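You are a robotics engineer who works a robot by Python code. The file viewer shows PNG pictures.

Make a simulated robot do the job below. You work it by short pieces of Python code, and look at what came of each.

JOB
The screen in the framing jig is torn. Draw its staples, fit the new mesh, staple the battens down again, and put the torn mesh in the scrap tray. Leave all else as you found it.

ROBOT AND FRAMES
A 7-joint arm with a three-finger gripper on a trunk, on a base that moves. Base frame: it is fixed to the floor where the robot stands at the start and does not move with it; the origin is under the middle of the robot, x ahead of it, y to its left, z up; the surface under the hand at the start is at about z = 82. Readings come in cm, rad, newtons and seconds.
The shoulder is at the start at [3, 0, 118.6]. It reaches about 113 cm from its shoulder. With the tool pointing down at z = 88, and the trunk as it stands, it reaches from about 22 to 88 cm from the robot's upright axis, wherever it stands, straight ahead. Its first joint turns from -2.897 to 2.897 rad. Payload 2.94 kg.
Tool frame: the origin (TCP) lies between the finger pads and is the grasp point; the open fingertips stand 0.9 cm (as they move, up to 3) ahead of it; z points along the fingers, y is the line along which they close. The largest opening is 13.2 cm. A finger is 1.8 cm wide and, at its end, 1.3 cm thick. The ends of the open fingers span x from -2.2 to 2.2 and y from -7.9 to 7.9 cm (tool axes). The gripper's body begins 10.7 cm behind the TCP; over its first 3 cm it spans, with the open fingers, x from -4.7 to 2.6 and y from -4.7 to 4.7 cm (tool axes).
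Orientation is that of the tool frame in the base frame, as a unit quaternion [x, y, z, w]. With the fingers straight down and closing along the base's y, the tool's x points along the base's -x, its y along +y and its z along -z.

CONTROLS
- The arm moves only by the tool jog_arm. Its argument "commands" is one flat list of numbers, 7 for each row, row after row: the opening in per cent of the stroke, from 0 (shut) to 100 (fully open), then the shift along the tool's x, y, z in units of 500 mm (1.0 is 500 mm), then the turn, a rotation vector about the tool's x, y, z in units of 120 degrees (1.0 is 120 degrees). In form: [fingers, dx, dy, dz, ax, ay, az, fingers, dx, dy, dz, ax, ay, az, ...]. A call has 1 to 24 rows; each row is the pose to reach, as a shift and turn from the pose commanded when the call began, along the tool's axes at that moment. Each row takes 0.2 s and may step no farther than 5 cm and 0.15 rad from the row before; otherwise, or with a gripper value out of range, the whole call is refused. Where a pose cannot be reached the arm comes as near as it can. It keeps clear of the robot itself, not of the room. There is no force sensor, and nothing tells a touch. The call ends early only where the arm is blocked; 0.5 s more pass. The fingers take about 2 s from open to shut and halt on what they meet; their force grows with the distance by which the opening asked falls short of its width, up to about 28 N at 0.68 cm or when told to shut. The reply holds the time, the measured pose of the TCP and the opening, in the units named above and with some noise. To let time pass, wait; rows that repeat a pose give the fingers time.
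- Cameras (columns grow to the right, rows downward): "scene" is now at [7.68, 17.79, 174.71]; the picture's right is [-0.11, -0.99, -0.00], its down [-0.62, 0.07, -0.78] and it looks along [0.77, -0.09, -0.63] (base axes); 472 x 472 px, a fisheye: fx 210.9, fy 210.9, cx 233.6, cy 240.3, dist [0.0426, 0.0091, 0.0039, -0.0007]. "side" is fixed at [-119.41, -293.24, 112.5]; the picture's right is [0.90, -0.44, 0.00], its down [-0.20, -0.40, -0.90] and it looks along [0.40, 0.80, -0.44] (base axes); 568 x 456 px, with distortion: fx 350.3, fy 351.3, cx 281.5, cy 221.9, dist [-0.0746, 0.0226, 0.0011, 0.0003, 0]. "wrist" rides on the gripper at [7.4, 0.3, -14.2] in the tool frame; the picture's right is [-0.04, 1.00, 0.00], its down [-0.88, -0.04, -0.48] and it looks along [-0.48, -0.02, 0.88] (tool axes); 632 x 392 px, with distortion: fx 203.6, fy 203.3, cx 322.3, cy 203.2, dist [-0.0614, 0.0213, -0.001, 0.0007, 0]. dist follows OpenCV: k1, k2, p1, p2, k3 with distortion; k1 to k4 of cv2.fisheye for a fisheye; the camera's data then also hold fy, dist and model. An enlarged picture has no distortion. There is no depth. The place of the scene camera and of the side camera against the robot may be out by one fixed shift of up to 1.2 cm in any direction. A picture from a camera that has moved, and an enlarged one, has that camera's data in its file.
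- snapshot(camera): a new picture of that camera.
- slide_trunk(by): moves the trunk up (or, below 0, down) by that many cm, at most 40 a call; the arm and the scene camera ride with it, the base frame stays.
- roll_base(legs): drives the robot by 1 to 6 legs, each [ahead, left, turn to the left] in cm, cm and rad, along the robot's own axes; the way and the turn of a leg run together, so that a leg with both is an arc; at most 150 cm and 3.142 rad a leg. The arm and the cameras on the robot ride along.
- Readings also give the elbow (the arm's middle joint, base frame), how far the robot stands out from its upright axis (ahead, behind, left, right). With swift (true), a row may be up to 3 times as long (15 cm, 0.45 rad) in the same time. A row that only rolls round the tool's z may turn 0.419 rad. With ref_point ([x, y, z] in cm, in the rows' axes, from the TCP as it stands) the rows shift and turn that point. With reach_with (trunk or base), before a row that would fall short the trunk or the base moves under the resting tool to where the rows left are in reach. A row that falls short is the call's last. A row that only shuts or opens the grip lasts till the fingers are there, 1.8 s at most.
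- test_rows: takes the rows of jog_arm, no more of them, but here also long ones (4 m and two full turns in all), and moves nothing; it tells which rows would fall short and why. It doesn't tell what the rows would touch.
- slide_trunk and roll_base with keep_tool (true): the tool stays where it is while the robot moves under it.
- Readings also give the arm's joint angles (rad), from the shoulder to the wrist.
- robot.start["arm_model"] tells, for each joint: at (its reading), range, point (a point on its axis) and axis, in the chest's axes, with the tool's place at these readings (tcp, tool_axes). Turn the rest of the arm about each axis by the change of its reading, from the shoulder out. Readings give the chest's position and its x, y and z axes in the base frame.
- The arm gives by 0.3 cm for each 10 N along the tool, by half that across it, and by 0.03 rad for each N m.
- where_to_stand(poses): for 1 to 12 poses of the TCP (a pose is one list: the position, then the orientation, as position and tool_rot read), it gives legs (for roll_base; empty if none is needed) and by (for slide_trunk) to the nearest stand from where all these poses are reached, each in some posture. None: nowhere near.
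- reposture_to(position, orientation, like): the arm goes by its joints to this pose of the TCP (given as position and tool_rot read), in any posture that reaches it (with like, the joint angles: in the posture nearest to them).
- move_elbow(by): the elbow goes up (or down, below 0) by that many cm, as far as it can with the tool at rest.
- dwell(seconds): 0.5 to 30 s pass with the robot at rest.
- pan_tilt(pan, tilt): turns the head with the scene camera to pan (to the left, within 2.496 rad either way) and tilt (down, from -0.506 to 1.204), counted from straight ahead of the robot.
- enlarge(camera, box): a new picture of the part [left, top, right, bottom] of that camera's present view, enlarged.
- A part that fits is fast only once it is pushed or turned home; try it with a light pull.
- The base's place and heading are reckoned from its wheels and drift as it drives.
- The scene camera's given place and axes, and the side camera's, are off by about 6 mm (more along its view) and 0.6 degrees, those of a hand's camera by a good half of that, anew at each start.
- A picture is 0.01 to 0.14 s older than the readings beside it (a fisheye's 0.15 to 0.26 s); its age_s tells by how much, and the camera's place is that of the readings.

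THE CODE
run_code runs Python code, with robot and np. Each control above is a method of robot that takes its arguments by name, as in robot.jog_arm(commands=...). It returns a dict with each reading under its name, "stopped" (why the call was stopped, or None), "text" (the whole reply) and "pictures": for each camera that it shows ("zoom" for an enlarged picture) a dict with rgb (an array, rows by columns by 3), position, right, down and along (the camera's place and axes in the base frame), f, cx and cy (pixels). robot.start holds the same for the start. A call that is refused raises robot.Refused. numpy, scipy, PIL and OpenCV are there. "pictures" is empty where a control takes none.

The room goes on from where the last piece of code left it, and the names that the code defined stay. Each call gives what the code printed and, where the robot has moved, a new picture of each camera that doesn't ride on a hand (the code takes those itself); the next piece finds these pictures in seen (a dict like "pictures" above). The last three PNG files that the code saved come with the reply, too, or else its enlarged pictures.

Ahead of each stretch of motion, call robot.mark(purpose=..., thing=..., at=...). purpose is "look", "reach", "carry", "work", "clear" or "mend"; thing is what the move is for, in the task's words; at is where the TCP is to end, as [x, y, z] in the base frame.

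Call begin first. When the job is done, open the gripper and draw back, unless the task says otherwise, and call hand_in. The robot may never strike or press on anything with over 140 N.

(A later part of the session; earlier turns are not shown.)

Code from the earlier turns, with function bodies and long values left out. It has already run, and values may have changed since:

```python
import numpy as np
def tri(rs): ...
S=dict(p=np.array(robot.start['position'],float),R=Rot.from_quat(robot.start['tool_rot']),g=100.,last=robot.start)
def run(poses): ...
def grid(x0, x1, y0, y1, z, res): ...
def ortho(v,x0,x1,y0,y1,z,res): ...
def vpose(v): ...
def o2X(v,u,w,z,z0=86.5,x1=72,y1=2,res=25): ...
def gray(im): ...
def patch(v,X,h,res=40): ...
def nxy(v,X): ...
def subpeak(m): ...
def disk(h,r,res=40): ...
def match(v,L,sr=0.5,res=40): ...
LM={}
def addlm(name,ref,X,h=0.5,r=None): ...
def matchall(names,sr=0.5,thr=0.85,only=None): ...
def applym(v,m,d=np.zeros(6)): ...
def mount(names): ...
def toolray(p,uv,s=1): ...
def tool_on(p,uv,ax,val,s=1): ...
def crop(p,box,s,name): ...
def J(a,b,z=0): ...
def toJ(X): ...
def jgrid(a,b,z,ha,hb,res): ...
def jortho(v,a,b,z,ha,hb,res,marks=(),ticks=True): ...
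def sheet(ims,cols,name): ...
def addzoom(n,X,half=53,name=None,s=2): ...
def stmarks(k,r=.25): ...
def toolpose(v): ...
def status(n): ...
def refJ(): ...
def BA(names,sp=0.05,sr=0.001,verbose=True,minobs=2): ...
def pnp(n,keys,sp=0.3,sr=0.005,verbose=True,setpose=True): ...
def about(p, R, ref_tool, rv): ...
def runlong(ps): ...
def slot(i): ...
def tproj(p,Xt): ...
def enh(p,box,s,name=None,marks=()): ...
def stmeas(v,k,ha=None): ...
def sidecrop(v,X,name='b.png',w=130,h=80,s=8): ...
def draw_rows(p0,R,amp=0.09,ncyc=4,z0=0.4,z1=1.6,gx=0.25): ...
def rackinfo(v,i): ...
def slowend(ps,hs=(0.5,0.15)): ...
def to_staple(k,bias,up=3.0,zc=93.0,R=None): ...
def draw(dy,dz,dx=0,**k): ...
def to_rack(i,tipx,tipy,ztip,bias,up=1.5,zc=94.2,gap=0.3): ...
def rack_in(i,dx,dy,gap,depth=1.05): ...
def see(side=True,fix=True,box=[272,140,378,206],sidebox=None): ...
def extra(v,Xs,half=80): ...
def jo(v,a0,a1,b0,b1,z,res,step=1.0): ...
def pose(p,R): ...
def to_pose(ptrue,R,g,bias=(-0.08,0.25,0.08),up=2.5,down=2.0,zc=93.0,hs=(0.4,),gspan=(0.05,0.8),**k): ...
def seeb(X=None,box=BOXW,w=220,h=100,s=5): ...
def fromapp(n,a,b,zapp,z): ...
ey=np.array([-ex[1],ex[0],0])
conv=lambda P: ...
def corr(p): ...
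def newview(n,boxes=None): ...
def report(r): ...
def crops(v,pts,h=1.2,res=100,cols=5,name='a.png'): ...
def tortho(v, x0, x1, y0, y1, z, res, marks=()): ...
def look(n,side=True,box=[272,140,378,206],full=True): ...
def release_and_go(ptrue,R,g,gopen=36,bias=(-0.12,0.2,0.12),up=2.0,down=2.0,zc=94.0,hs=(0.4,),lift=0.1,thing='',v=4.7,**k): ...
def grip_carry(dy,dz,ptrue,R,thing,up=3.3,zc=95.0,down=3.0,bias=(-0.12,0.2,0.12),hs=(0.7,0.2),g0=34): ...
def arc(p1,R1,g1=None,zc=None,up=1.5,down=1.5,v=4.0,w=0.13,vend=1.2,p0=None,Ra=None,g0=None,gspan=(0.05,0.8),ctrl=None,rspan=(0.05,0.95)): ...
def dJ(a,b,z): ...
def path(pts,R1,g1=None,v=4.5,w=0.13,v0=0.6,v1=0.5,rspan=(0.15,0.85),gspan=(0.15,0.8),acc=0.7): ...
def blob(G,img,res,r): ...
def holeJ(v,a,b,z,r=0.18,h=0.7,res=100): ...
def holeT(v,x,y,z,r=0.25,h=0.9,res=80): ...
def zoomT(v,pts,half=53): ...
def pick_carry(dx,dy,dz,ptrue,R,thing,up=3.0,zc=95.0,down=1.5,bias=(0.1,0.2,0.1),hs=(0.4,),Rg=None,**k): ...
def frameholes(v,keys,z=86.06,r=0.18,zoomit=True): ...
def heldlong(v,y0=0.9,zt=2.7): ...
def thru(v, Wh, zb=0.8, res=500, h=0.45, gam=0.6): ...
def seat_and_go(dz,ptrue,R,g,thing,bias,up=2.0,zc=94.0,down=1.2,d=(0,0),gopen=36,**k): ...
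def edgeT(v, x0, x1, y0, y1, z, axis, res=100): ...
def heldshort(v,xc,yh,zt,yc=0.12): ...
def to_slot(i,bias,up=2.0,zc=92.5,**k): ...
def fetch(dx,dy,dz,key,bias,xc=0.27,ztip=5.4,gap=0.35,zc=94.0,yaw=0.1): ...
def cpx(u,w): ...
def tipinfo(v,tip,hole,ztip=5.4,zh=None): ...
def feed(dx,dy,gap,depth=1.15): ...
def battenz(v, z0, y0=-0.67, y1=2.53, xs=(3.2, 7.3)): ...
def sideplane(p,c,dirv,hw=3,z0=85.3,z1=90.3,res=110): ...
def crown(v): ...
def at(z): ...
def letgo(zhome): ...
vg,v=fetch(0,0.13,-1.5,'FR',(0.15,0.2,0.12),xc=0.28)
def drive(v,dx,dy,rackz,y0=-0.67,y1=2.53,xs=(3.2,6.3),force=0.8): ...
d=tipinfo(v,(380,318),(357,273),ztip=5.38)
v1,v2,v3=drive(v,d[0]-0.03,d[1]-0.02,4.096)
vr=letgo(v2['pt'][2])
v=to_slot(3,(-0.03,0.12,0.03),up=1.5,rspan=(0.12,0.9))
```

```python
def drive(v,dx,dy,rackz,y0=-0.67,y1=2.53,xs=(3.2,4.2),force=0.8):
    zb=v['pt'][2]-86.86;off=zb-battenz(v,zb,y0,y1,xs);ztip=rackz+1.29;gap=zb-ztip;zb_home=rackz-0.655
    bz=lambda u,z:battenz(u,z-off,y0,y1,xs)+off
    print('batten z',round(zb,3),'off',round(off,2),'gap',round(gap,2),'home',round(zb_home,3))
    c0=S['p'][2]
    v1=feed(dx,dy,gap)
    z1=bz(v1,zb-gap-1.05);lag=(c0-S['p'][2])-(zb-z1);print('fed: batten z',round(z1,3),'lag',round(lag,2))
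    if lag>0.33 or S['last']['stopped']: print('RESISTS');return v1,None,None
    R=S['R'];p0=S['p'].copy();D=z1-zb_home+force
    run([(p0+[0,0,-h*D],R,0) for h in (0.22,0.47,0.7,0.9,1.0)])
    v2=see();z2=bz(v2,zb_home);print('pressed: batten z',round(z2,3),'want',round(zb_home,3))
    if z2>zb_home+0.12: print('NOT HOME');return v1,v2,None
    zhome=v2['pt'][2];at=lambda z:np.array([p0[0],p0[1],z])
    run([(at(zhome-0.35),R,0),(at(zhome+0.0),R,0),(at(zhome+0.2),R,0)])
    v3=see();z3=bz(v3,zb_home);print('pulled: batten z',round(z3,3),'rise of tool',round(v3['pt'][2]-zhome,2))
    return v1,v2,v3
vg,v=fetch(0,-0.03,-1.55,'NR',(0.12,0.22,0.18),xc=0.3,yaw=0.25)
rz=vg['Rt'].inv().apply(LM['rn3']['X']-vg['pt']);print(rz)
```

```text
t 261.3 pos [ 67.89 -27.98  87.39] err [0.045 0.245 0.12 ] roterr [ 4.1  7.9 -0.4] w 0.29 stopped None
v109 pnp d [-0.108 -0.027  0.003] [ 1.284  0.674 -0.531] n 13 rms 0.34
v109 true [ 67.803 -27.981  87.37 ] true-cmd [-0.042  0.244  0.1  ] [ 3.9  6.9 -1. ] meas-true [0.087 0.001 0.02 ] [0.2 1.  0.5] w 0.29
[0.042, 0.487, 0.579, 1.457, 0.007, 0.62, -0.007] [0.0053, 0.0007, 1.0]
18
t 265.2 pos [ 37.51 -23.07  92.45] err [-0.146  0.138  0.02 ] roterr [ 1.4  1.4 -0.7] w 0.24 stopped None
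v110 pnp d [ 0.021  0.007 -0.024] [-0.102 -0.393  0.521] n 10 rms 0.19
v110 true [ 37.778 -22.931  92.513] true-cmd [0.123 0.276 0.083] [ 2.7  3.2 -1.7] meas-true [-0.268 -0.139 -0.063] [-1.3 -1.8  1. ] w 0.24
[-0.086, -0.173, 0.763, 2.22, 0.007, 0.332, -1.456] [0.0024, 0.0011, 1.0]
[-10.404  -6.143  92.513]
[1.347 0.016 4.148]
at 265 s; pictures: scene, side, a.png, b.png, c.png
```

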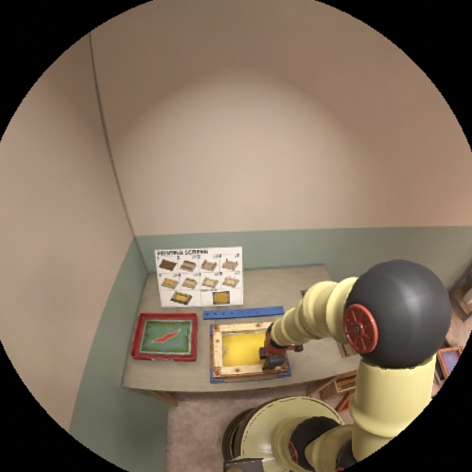

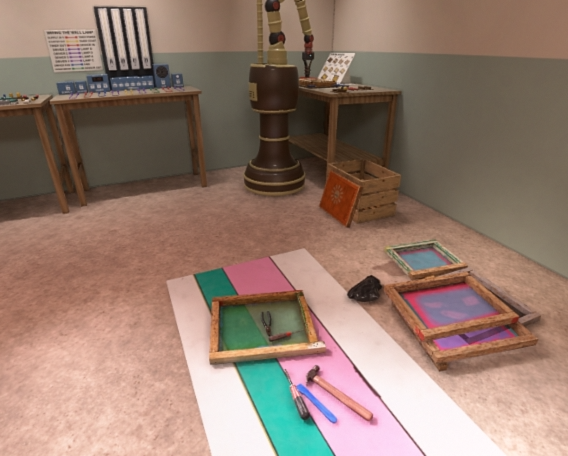

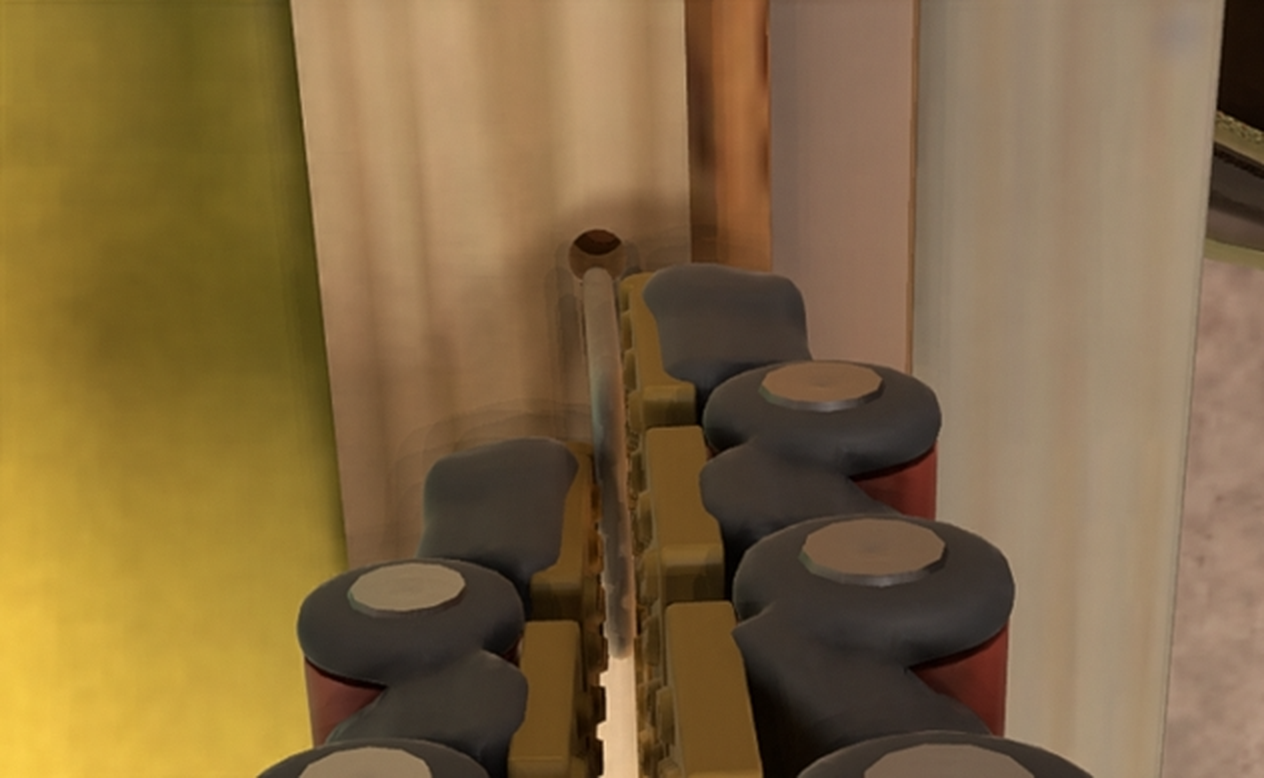

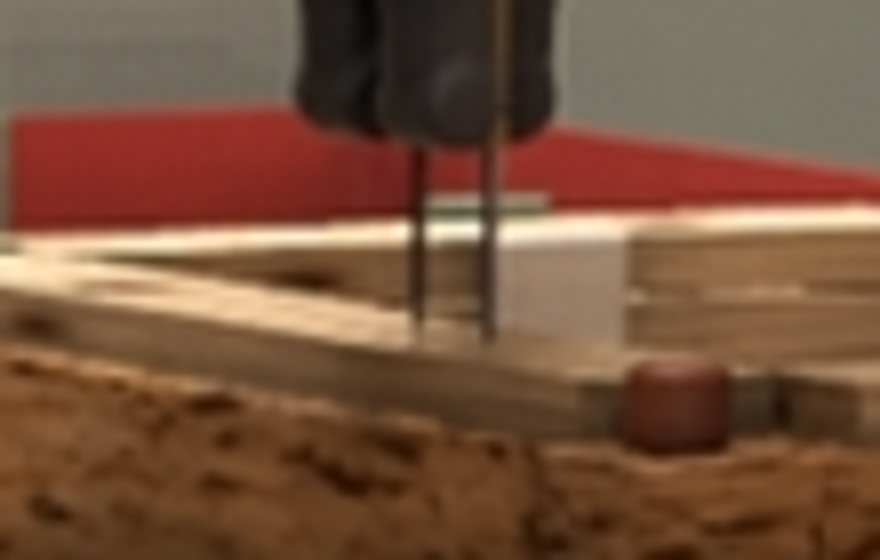

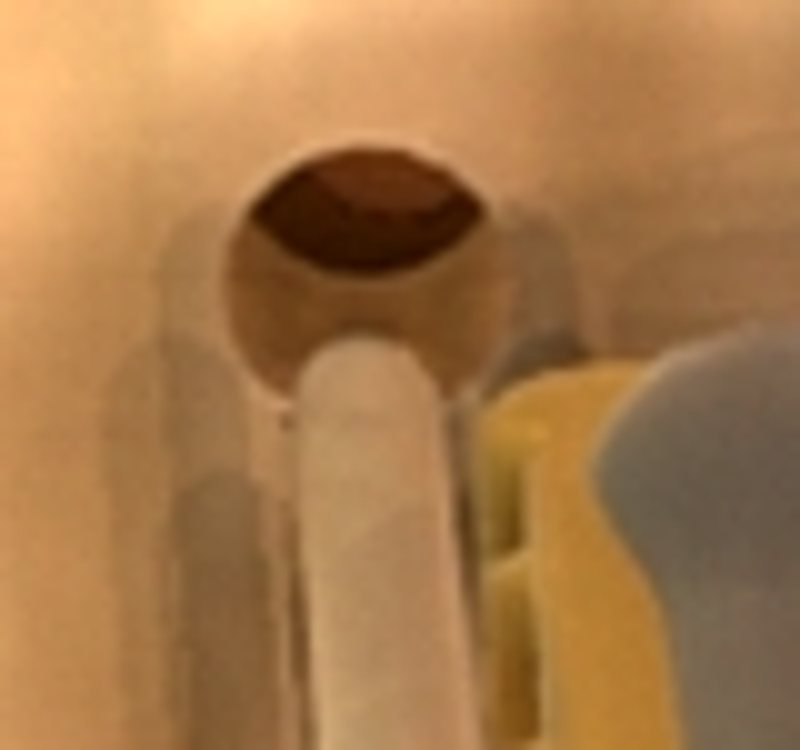

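```python
d=tipinfo(v,(362,335),(367,283),ztip=rz[2]+1.29)
v1,v2,v3=drive(v,d[0]+0.04,d[1]+0.035,rz[2],y0=-2.33,y1=0.87)
sheet([sideplane(u['side'],J(-10.5,-6.5),ey*-1,hw=5,res=60) for u in(v,v1,v2,v3) if u],2,'b.png')
```

```text
tip [1.4   0.034 5.438] hole [1.426 0.044 5.653] hole-tip [0.026 0.009 0.214]
batten z 5.653 off 0.06 gap 0.21 home 3.493
t 266.5 pos [ 37.63 -23.02  91.27] err [0.021 0.252 0.204] roterr [ 2.8 -0.  -3.6] w 0.24 stopped None
v111 pnp d [-0.07   0.03   0.019] [ 1.63  -0.361 -0.078] n 9 rms 0.19
v111 true [ 37.761 -22.987  91.358] true-cmd [0.152 0.285 0.292] [ 2.9  1.6 -3.2] meas-true [-0.131 -0.033 -0.088] [-0.1 -1.6 -0.3] w 0.24
[-0.082, -0.152, 0.785, 2.208, 0.012, 0.3, -1.461] [0.0023, 0.0012, 1.0]
[-10.419  -6.2    91.358]
fed: batten z 4.526 lag 0.24
t 267.7 pos [ 37.65 -23.16  90.33] err [0.041 0.112 1.098] roterr [ 0.   0.  -3.6] w 0.24 stopped None
v112 pnp d [-0.04   0.196  0.024] [ 2.448 -0.342  0.478] n 8 rms 0.19
v112 true [ 37.836 -23.005  90.287] true-cmd [0.227 0.267 1.054] [ 0.5 -0.1 -2. ] meas-true [-0.186 -0.155  0.043] [-0.5  0.1 -1.6] w 0.24
[-0.086, -0.124, 0.805, 2.189, 0.003, 0.272, -1.45] [0.0005, 0.001, 1.0]
pressed: batten z 3.489 want 3.493
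t 268.5 pos [ 37.63 -23.03  90.48] err [ 0.021  0.242 -0.007] roterr [ 0.   0.  -3.6] w 0.24 stopped None
v113 pnp d [0.118 0.134 0.06 ] [ 1.818 -1.221 -0.004] n 8 rms 0.14
v113 true [ 37.779 -22.974  90.449] true-cmd [ 0.17   0.298 -0.038] [ 1.4  0.7 -2.9] meas-true [-0.149 -0.056  0.031] [-1.4 -0.7 -0.7] w 0.24
[-0.086, -0.136, 0.801, 2.201, 0.005, 0.274, -1.454] [0.003, 0.0011, 1.0]
pulled: batten z 3.489 rise of tool 0.16
at 269 s; pictures: scene, side, a.png, b.png
```

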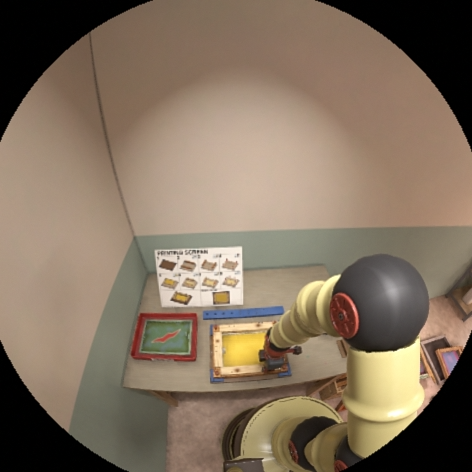

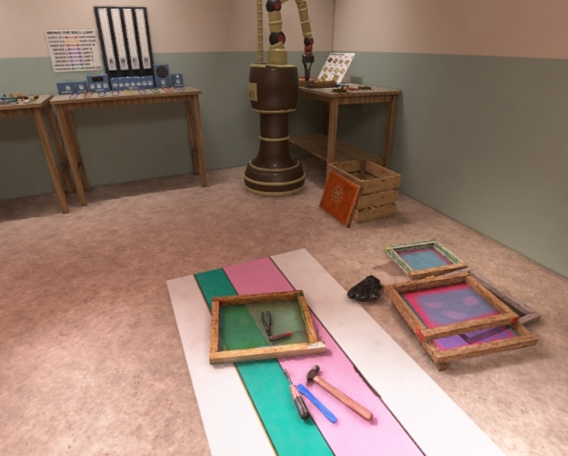

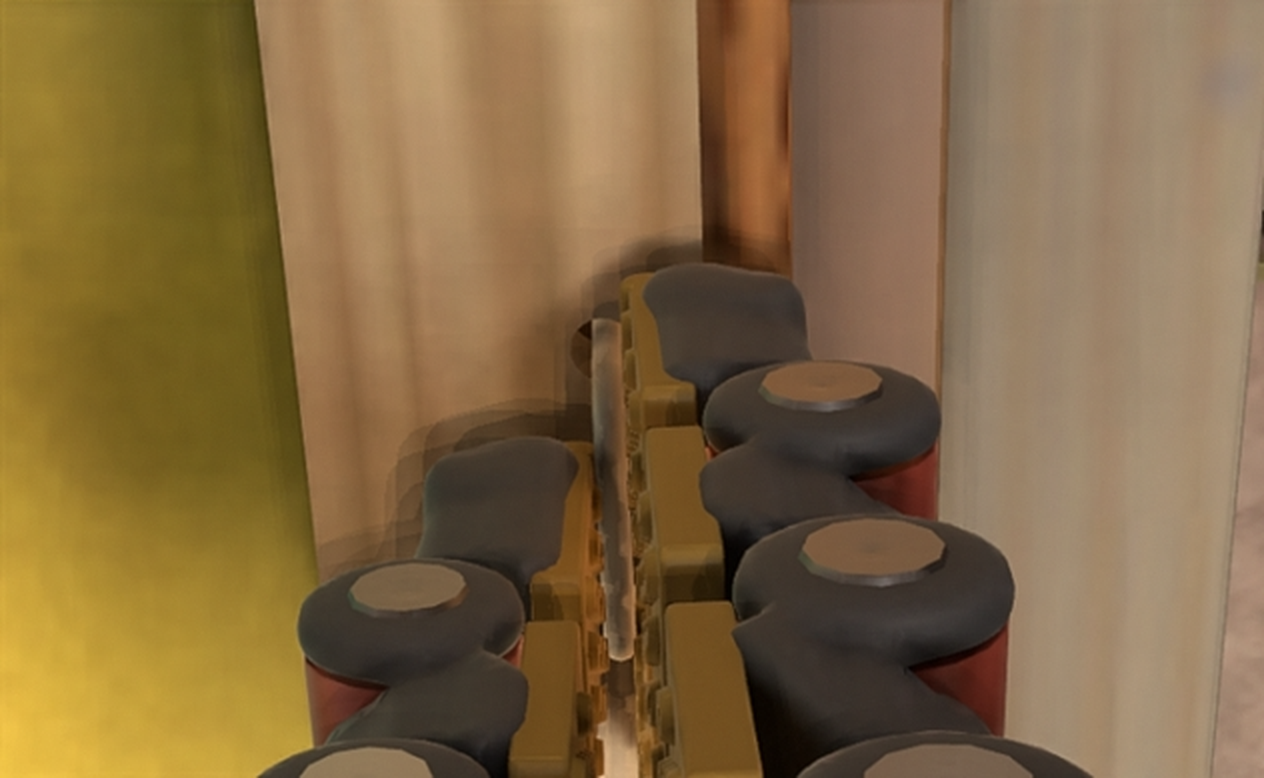

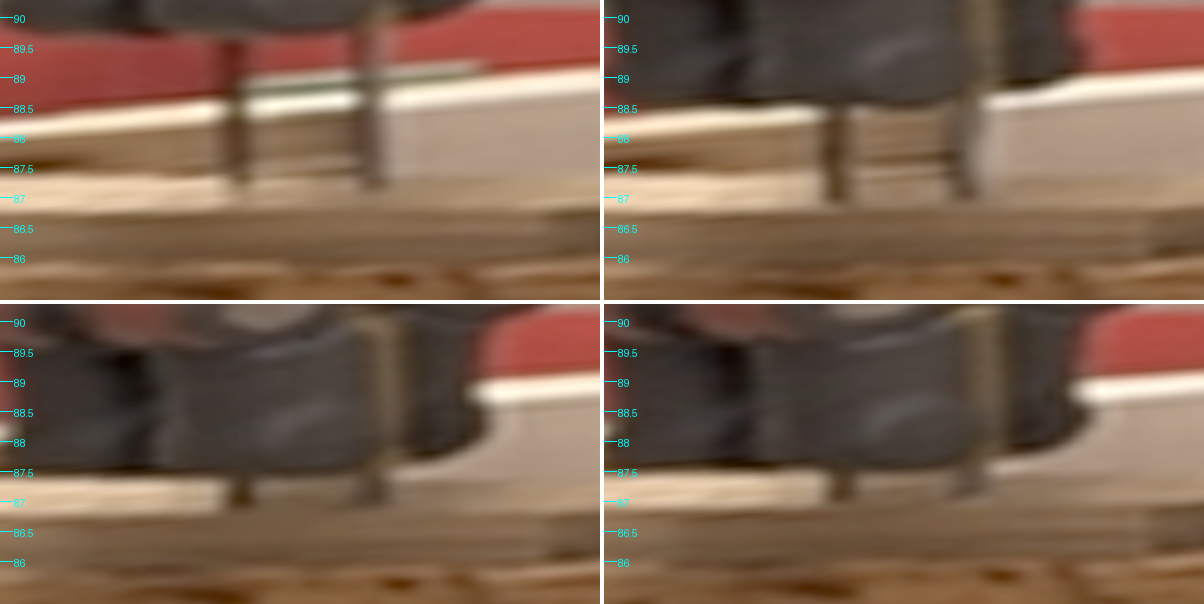

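```python
vr=letgo(v2['pt'][2])
v=to_slot(2,(-0.03,0.2,0.03),up=1.5,rspan=(0.12,0.9),zc=93.0)
sheet([sideplane(u['side'],J(-10.5,-6.5),ey*-1,hw=5,res=60) for u in(vr,v)],2,'c.png')
```

```text
t 269.4 pos [ 37.61 -23.12  90.31] err [0.001 0.152 0.143] roterr [ 0.   2.8 -3.6] w 1.17 stopped None
v114 pnp d [0.037 0.013 0.051] [ 1.032 -0.621  0.39 ] n 8 rms 0.11
v114 true [ 37.713 -23.009  90.291] true-cmd [0.104 0.263 0.124] [ 1.7  3.4 -1.9] meas-true [-0.103 -0.111  0.019] [-1.7 -0.5 -1.7] w 1.17
[-0.086, -0.131, 0.805, 2.197, 0.005, 0.271, -1.452] [0.0027, 0.0011, 1.0]
16
t 272.9 pos [ 67.92 -24.07  88.86] err [-0.072  0.211  0.04 ] roterr [-3.9  6.1  1.6] w 1.17 stopped None
v115 pnp d [-0.105  0.103 -0.047] [-0.441  0.7   -2.158] n 14 rms 0.18
v115 true [ 67.895 -24.068  88.852] true-cmd [-0.097  0.213  0.032] [-3.2  4.4  2.2] meas-true [ 0.025 -0.002  0.008] [-0.7  1.7 -0.7] w 1.17
[-0.026, 0.459, 0.581, 1.459, -0.003, 0.644, 0.065] [0.0054, 0.0011, 1.0]
[19.735 -6.148 88.852]
rn2 [1.303 0.137 5.625]
rf2 [-0.896  0.134  5.616]
at 273 s; pictures: scene, side, a.png, b.png, c.png
```

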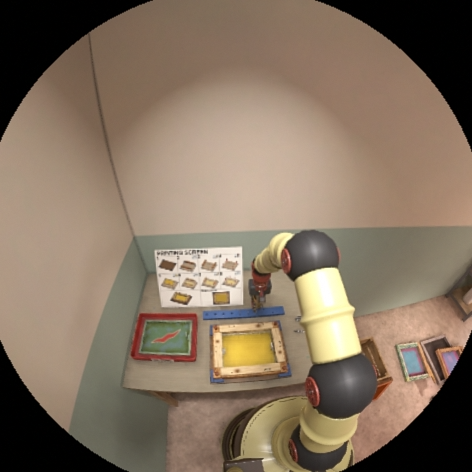

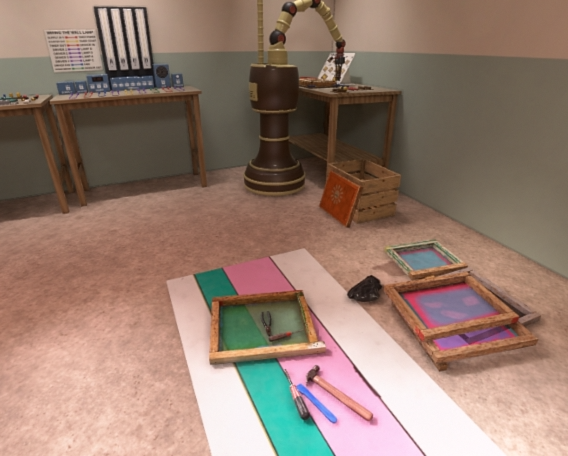

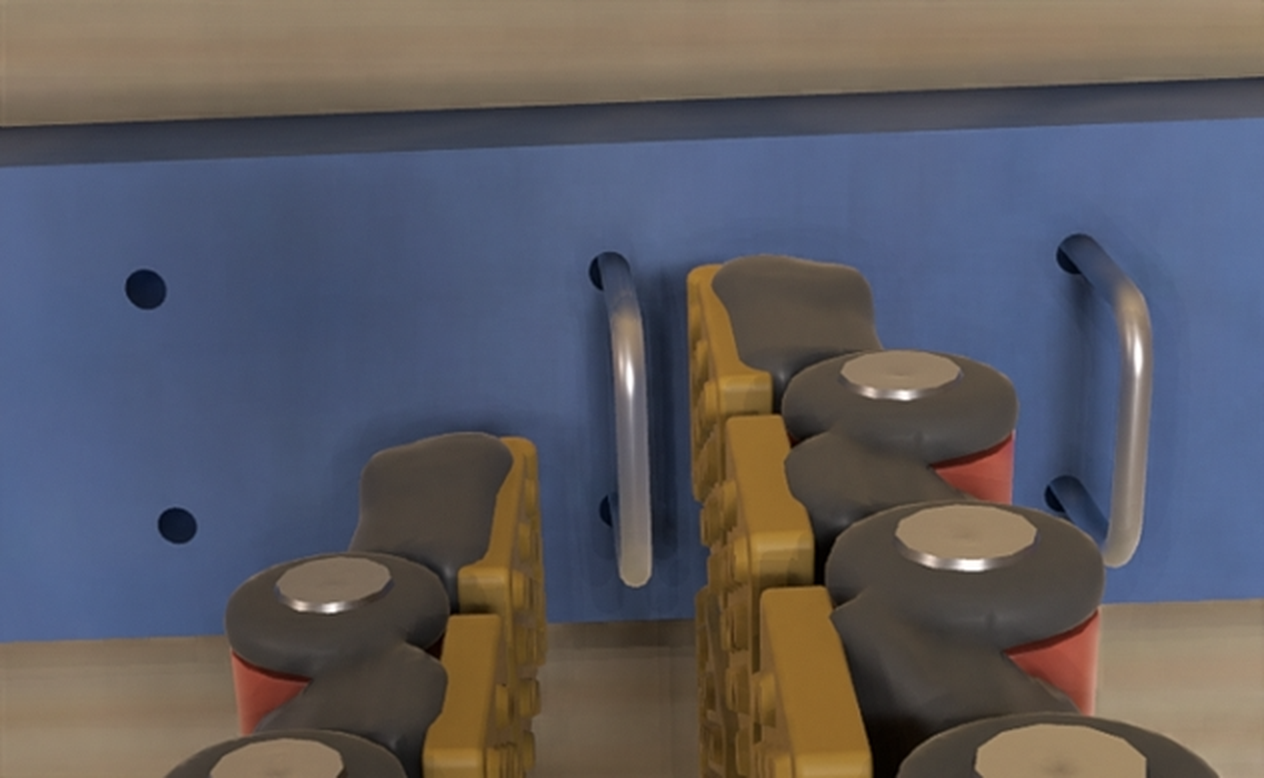

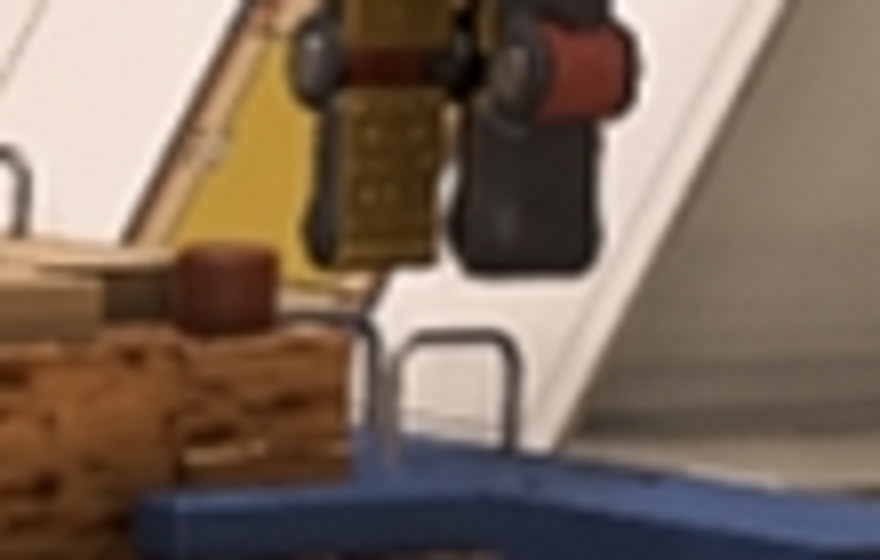

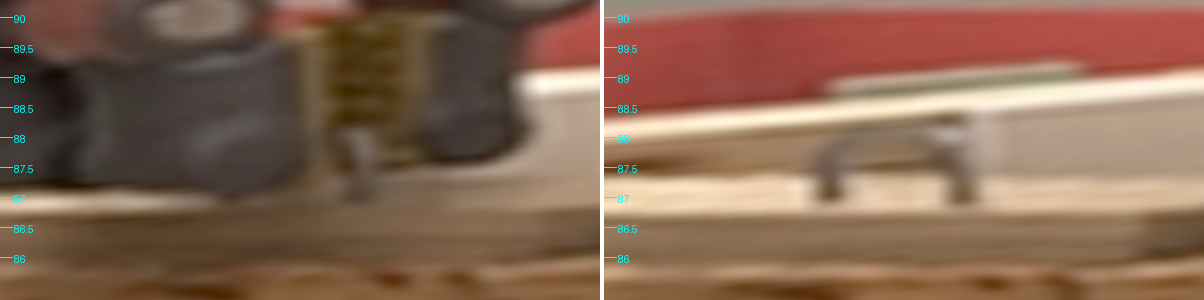

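```python
vg,v=fetch(0.0,0.0,-1.6,'NL',(0.13,0.25,0.12),xc=0.27,yaw=0.25,zc=94.5)
rz=vg['Rt'].inv().apply(LM['rn2']['X']-vg['pt']);print(rz)
```

```text
t 274.9 pos [ 67.92 -23.96  87.26] err [-0.072  0.321  0.04 ] roterr [-1.9  6.  -4.4] w 0.23 stopped None
v116 pnp d [ 0.056 -0.014  0.03 ] [-0.136 -0.559 -2.13 ] n 12 rms 0.11
v116 true [ 67.886 -23.989  87.234] true-cmd [-0.106  0.293  0.014] [-3.8  3.9 -5.3] meas-true [0.034 0.029 0.026] [1.9 2.1 0.8] w 0.23
[-0.028, 0.483, 0.59, 1.449, -0.005, 0.62, 0.075] [0.0054, 0.0011, 1.0]
18
t 278.8 pos [ 38.04 -10.08  92.71] err [-0.043  0.195  0.22 ] roterr [ 1.4  1.4 -0.7] w 0.23 stopped None
v117 pnp d [ 0.021 -0.026  0.032] [-0.245 -0.329 -0.051] n 4 rms 0.08
v117 true [38.15  -9.961 92.751] true-cmd [0.067 0.314 0.261] [ 2.9  2.  -0.9] meas-true [-0.11  -0.119 -0.041] [-1.5 -0.6  0.2] w 0.23
[-0.478, -0.112, 0.754, 2.119, 0.007, 0.379, -1.061] [0.0027, 0.0021, 1.0]
[-10.519   6.832  92.751]
[1.3   0.045 4.006]
at 279 s; pictures: scene, side, a.png, b.png, c.png
```

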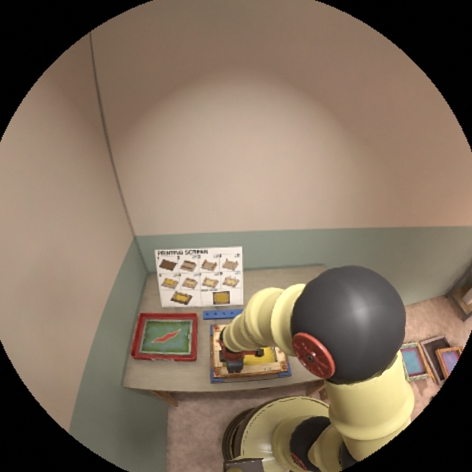

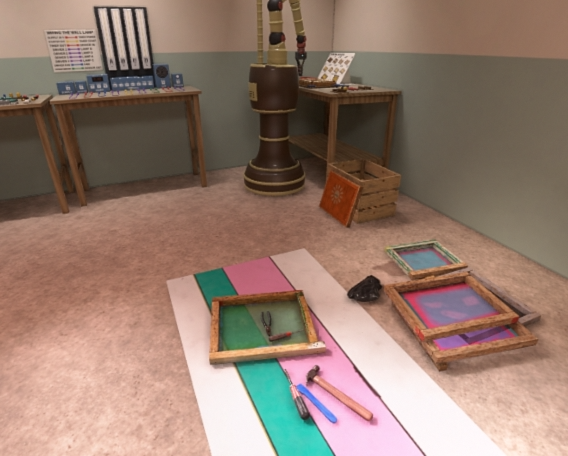

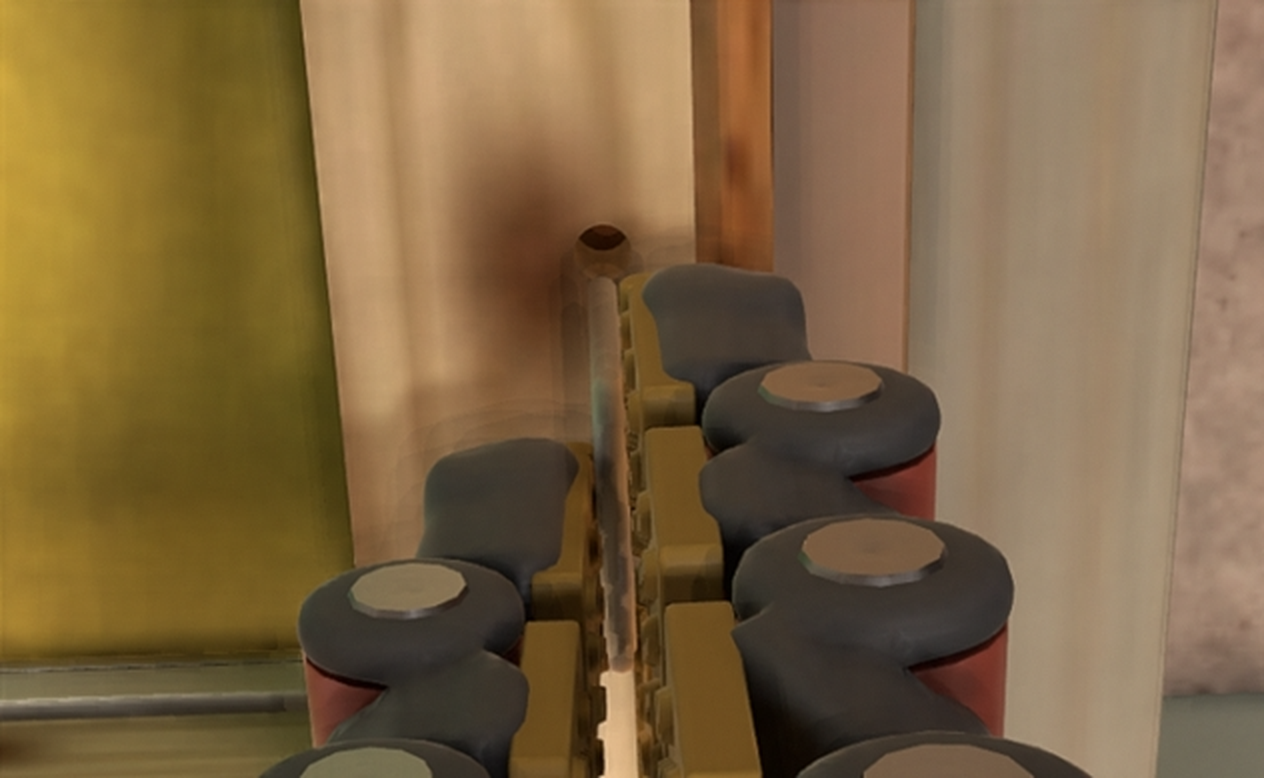

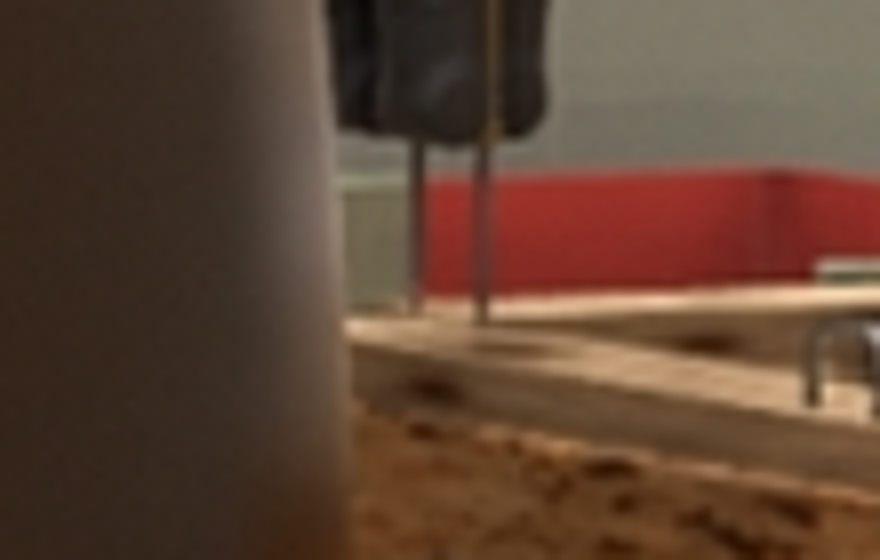

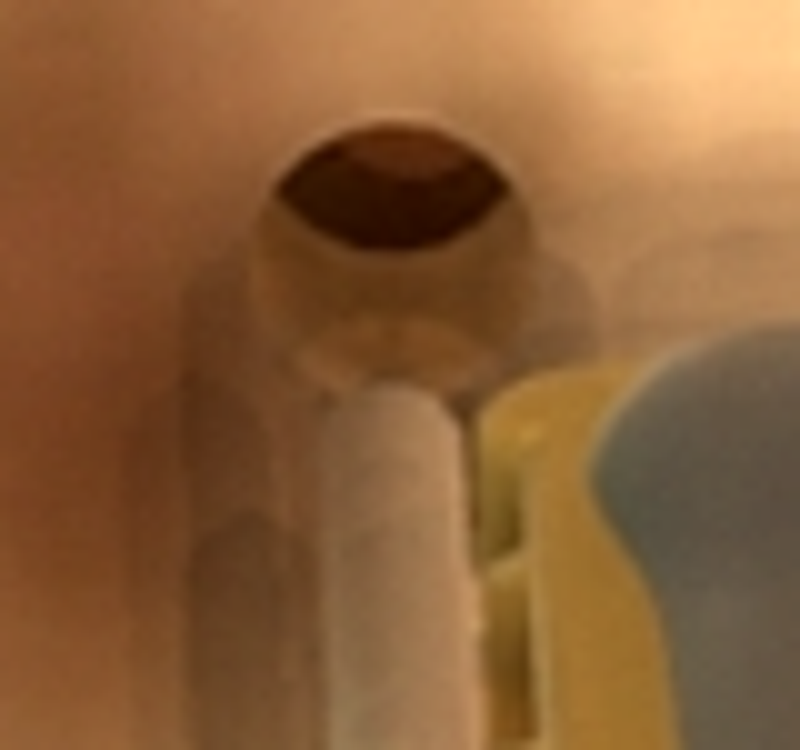

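```python
d=tipinfo(v,(390,380),(393,256),ztip=rz[2]+1.29)
v1,v2,v3=drive(v,d[0]+0.05,d[1]+0.02,rz[2],y0=-2.28,y1=0.92)
sheet([sideplane(u['side'],J(-10.5,6.5),ey*-1,hw=5,res=60) for u in(v,v1,v2,v3) if u],2,'b.png')
```

```text
tip [1.363 0.08  5.296] hole [1.4   0.087 5.891] hole-tip [0.038 0.007 0.595]
batten z 5.891 off 0.11 gap 0.6 home 3.351
t 280.1 pos [ 38.14 -10.1   91.02] err [0.087 0.262 0.275] roterr [ 0.   0.  -3.6] w 0.23 stopped None
v118 pnp d [-0.017  0.025 -0.026] [ 0.453  0.247 -0.068] n 4 rms 0.08
v118 true [ 38.185 -10.122  91.122] true-cmd [0.133 0.239 0.377] [ 1.3  1.5 -0.5] meas-true [-0.045  0.022 -0.102] [-1.3 -1.5 -3. ] w 0.23
[-0.478, -0.08, 0.782, 2.103, 0.0, 0.335, -1.056] [0.0027, 0.0019, 1.0]
[-10.478   6.672  91.122]
fed: batten z 4.224 lag 0.08
t 281.3 pos [ 38.16 -10.06  90.17] err [0.107 0.302 1.099] roterr [ 0.   0.  -3.6] w 0.23 stopped None
code10:9: RuntimeWarning: overflow encountered in cast
  u=(p['cx']+p['f']*xd).astype(np.float32);w=(p['cy']+p['fy']*yd).astype(np.float32)
v119 pnp d [-0.046  0.034  0.027] [0.25  0.031 0.469] n 4 rms 0.1
v119 true [ 38.237 -10.032  90.252] true-cmd [0.184 0.33  1.18 ] [-0.5  0.9 -2.1] meas-true [-0.077 -0.028 -0.082] [ 0.5 -0.9 -1.5] w 0.23
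[-0.48, -0.056, 0.794, 2.086, -0.005, 0.318, -1.047] [0.0008, 0.0008, 1.0]
pressed: batten z 3.392 want 3.351
t 282.2 pos [ 38.14 -10.14  90.36] err [ 0.087  0.222 -0.092] roterr [ 2.9  2.8 -3.6] w 0.23 stopped None
v120 pnp d [-0.041  0.056  0.008] [0.055 0.15  0.736] n 4 rms 0.08
v120 true [ 38.191 -10.089  90.459] true-cmd [0.138 0.273 0.007] [ 5.8  1.8 -2.3] meas-true [-0.051 -0.051 -0.099] [-2.9  1.  -1.3] w 0.23
[-0.473, -0.072, 0.791, 2.098, 0.016, 0.319, -1.073] [0.0029, 0.0021, 1.0]
pulled: batten z 3.404 rise of tool 0.21
at 282 s; pictures: scene, side, a.png, b.png
```

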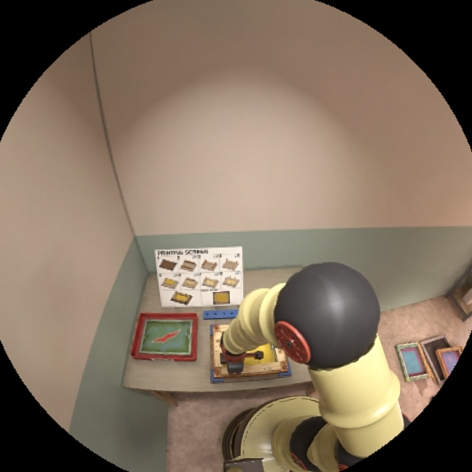

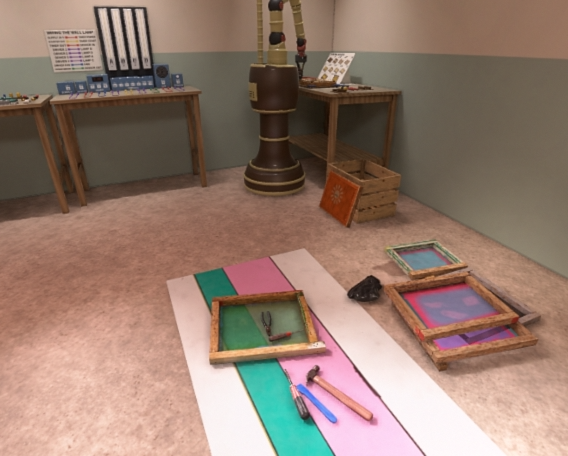

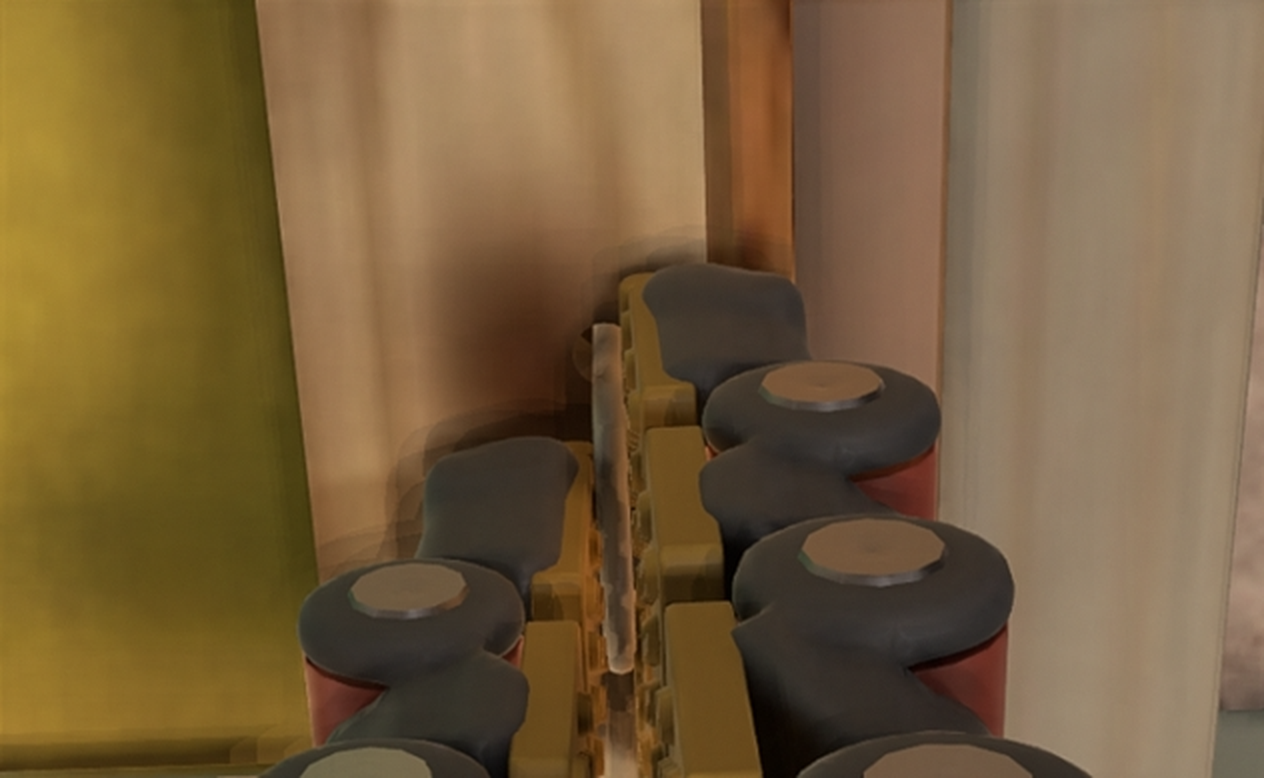

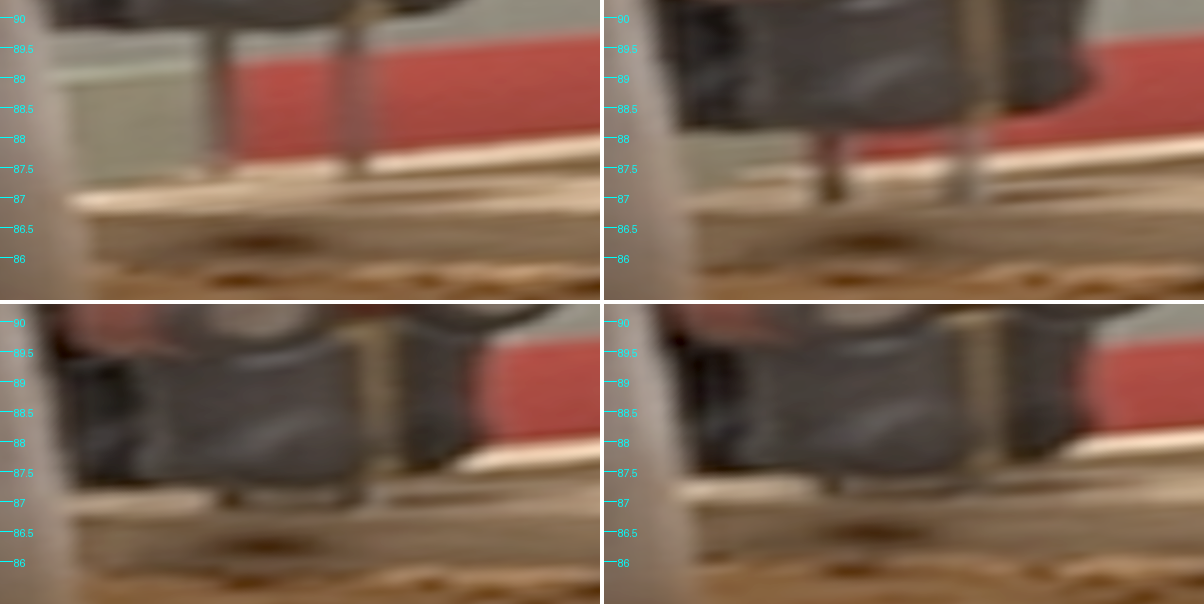

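```python
vr=letgo(v2['pt'][2])
v=to_slot(1,(-0.08,0.24,0.03),up=1.5,rspan=(0.12,0.9),zc=93.0)
sheet([sideplane(u['side'],J(-10.5,6.5),ey*-1,hw=5,res=60) for u in(vr,v)],2,'c.png')
```

```text
t 283.1 pos [ 38.11 -10.16  90.03] err [ 0.057  0.202 -0.102] roterr [ 1.5  4.2 -3.6] w 1.23 stopped None
v121 pnp d [ 0.012 -0.024  0.07 ] [-0.071 -0.535  0.039] n 4 rms 0.12
v121 true [ 38.212 -10.039  90.278] true-cmd [0.159 0.322 0.147] [ 3.1  4.9 -4.1] meas-true [-0.102 -0.121 -0.248] [-1.6 -0.7  0.5] w 1.23
[-0.475, -0.065, 0.794, 2.094, 0.012, 0.318, -1.07] [0.0027, 0.002, 1.0]
16
t 286.8 pos [ 68.5  -20.35  89.05] err [ 0.307 -0.028  0.23 ] roterr [-2.   0.  -4.4] w 1.23 stopped None
v122 pnp d [-0.112  0.04  -0.047] [-0.698  0.925 -1.242] n 14 rms 0.13
v122 true [ 68.369 -20.226  88.891] true-cmd [0.175 0.096 0.071] [-2.   0.4 -4.8] meas-true [ 0.131 -0.124  0.159] [ 0.  -0.4  0.4] w 1.23
[-0.089, 0.466, 0.583, 1.438, -0.002, 0.649, 0.134] [0.0055, 0.0014, 1.0]
[20.063 -2.291 88.891]
rn1 [1.656 0.264 5.662]
rf1 [-0.546  0.277  5.663]
at 287 s; pictures: scene, side, a.png, b.png, c.png
```

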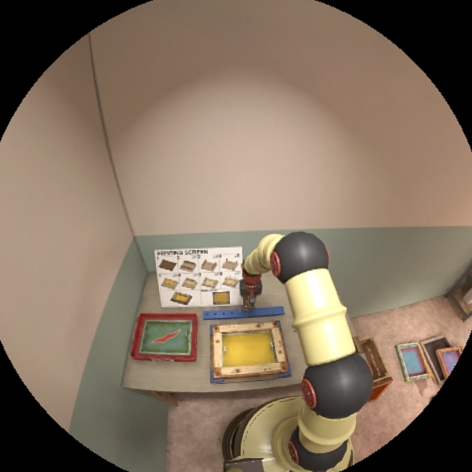

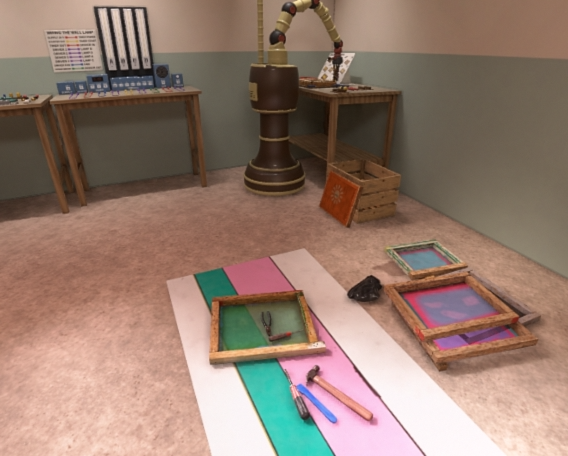

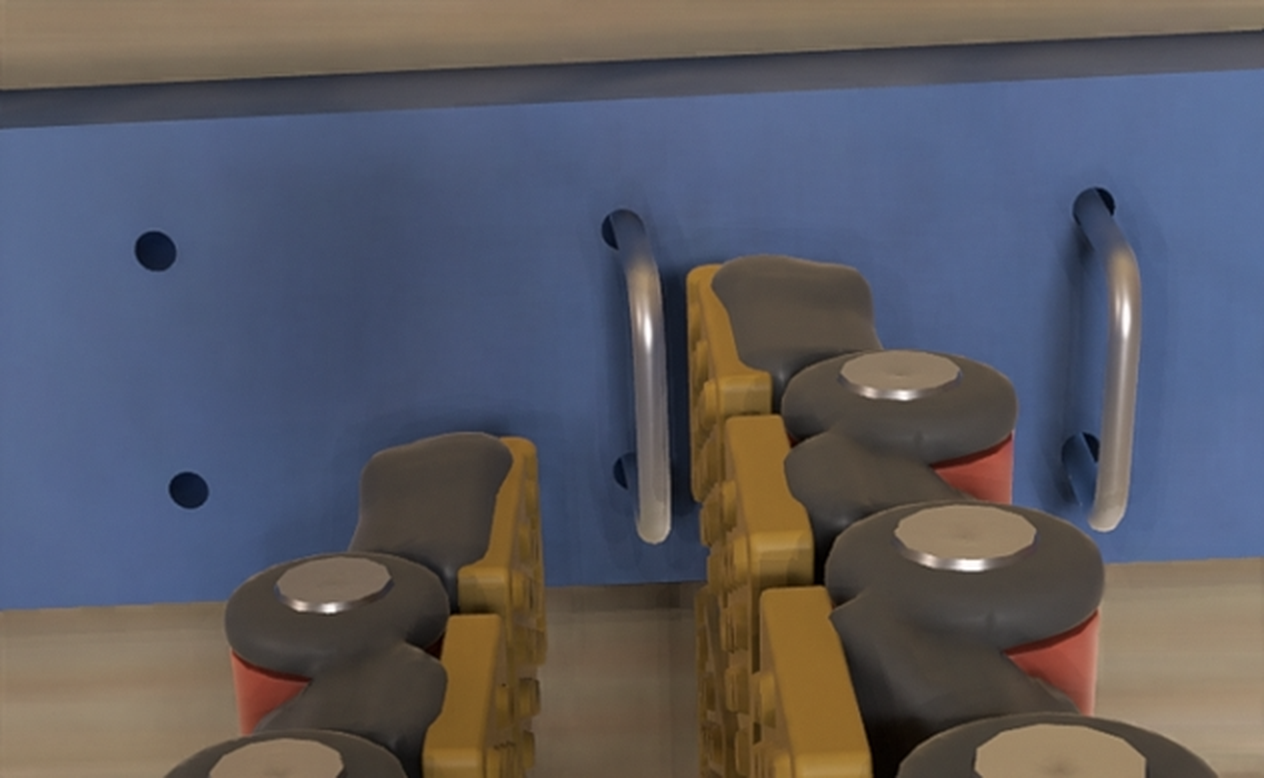

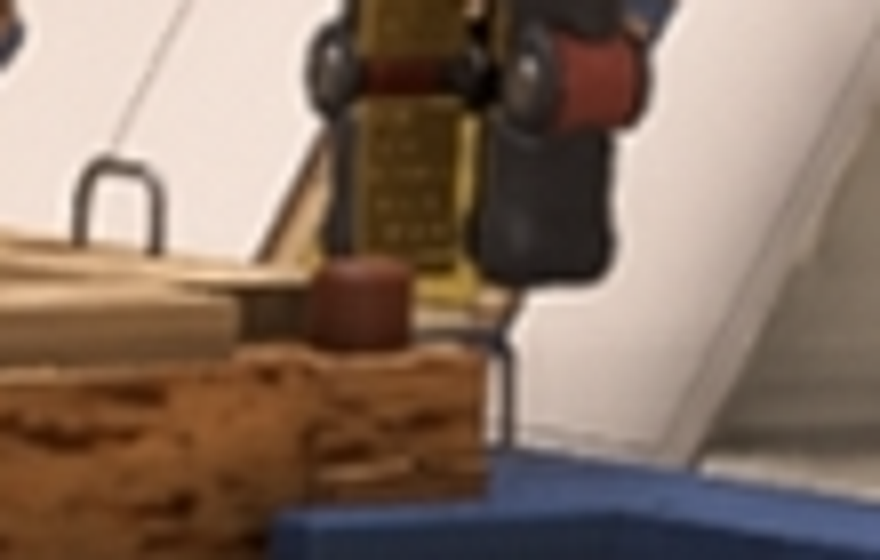

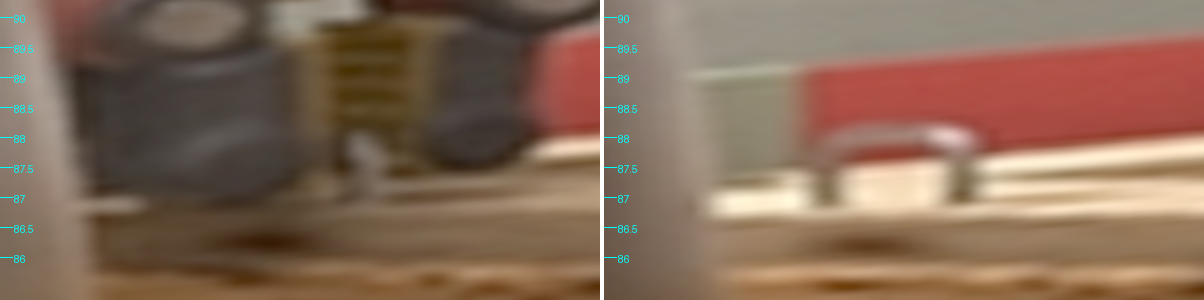

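```python
vg,v=fetch(0.2,0.11,-1.6,'FL',(0.13,0.25,0.12),xc=0.3,yaw=0.15,zc=93.8)
rz=vg['Rt'].inv().apply(LM['rn1']['X']-vg['pt']);print(rz)
```

```text
t 288.7 pos [ 68.11 -20.11  87.16] err [ 0.112  0.095 -0.06 ] roterr [-2.   0.  -2.4] w 0.25 stopped None
v123 pnp d [-0.105  0.029 -0.03 ] [-0.639  0.701 -3.483] n 14 rms 0.12
v123 true [ 67.967 -20.007  87.193] true-cmd [-0.031  0.197 -0.027] [-3.1  1.2 -4. ] meas-true [ 0.143 -0.103 -0.033] [ 1.1 -1.1  1.6] w 0.25
[-0.094, 0.483, 0.597, 1.436, -0.003, 0.62, 0.14] [0.0054, 0.0014, 1.0]
18
t 292.8 pos [ 59.12 -10.97  92.53] err [-0.05   0.068  0.04 ] roterr [ 0.   2.8 -1.8] w 0.25 stopped None
v124 pnp d [-0.108 -0.019  0.035] [ 0.487  0.497 -1.671] n 8 rms 0.11
v124 true [ 59.282 -10.879  92.541] true-cmd [0.113 0.159 0.051] [-0.1  3.6 -2.5] meas-true [-0.162 -0.091 -0.011] [ 0.1 -0.7  0.7] w 0.25
[-0.279, 0.26, 0.632, 1.646, 0.0, 0.602, -1.251] [0.0044, 0.0021, 1.0]
[10.632  6.709 92.541]
[1.243 0.064 3.965]
at 293 s; pictures: scene, side, a.png, b.png, c.png
```

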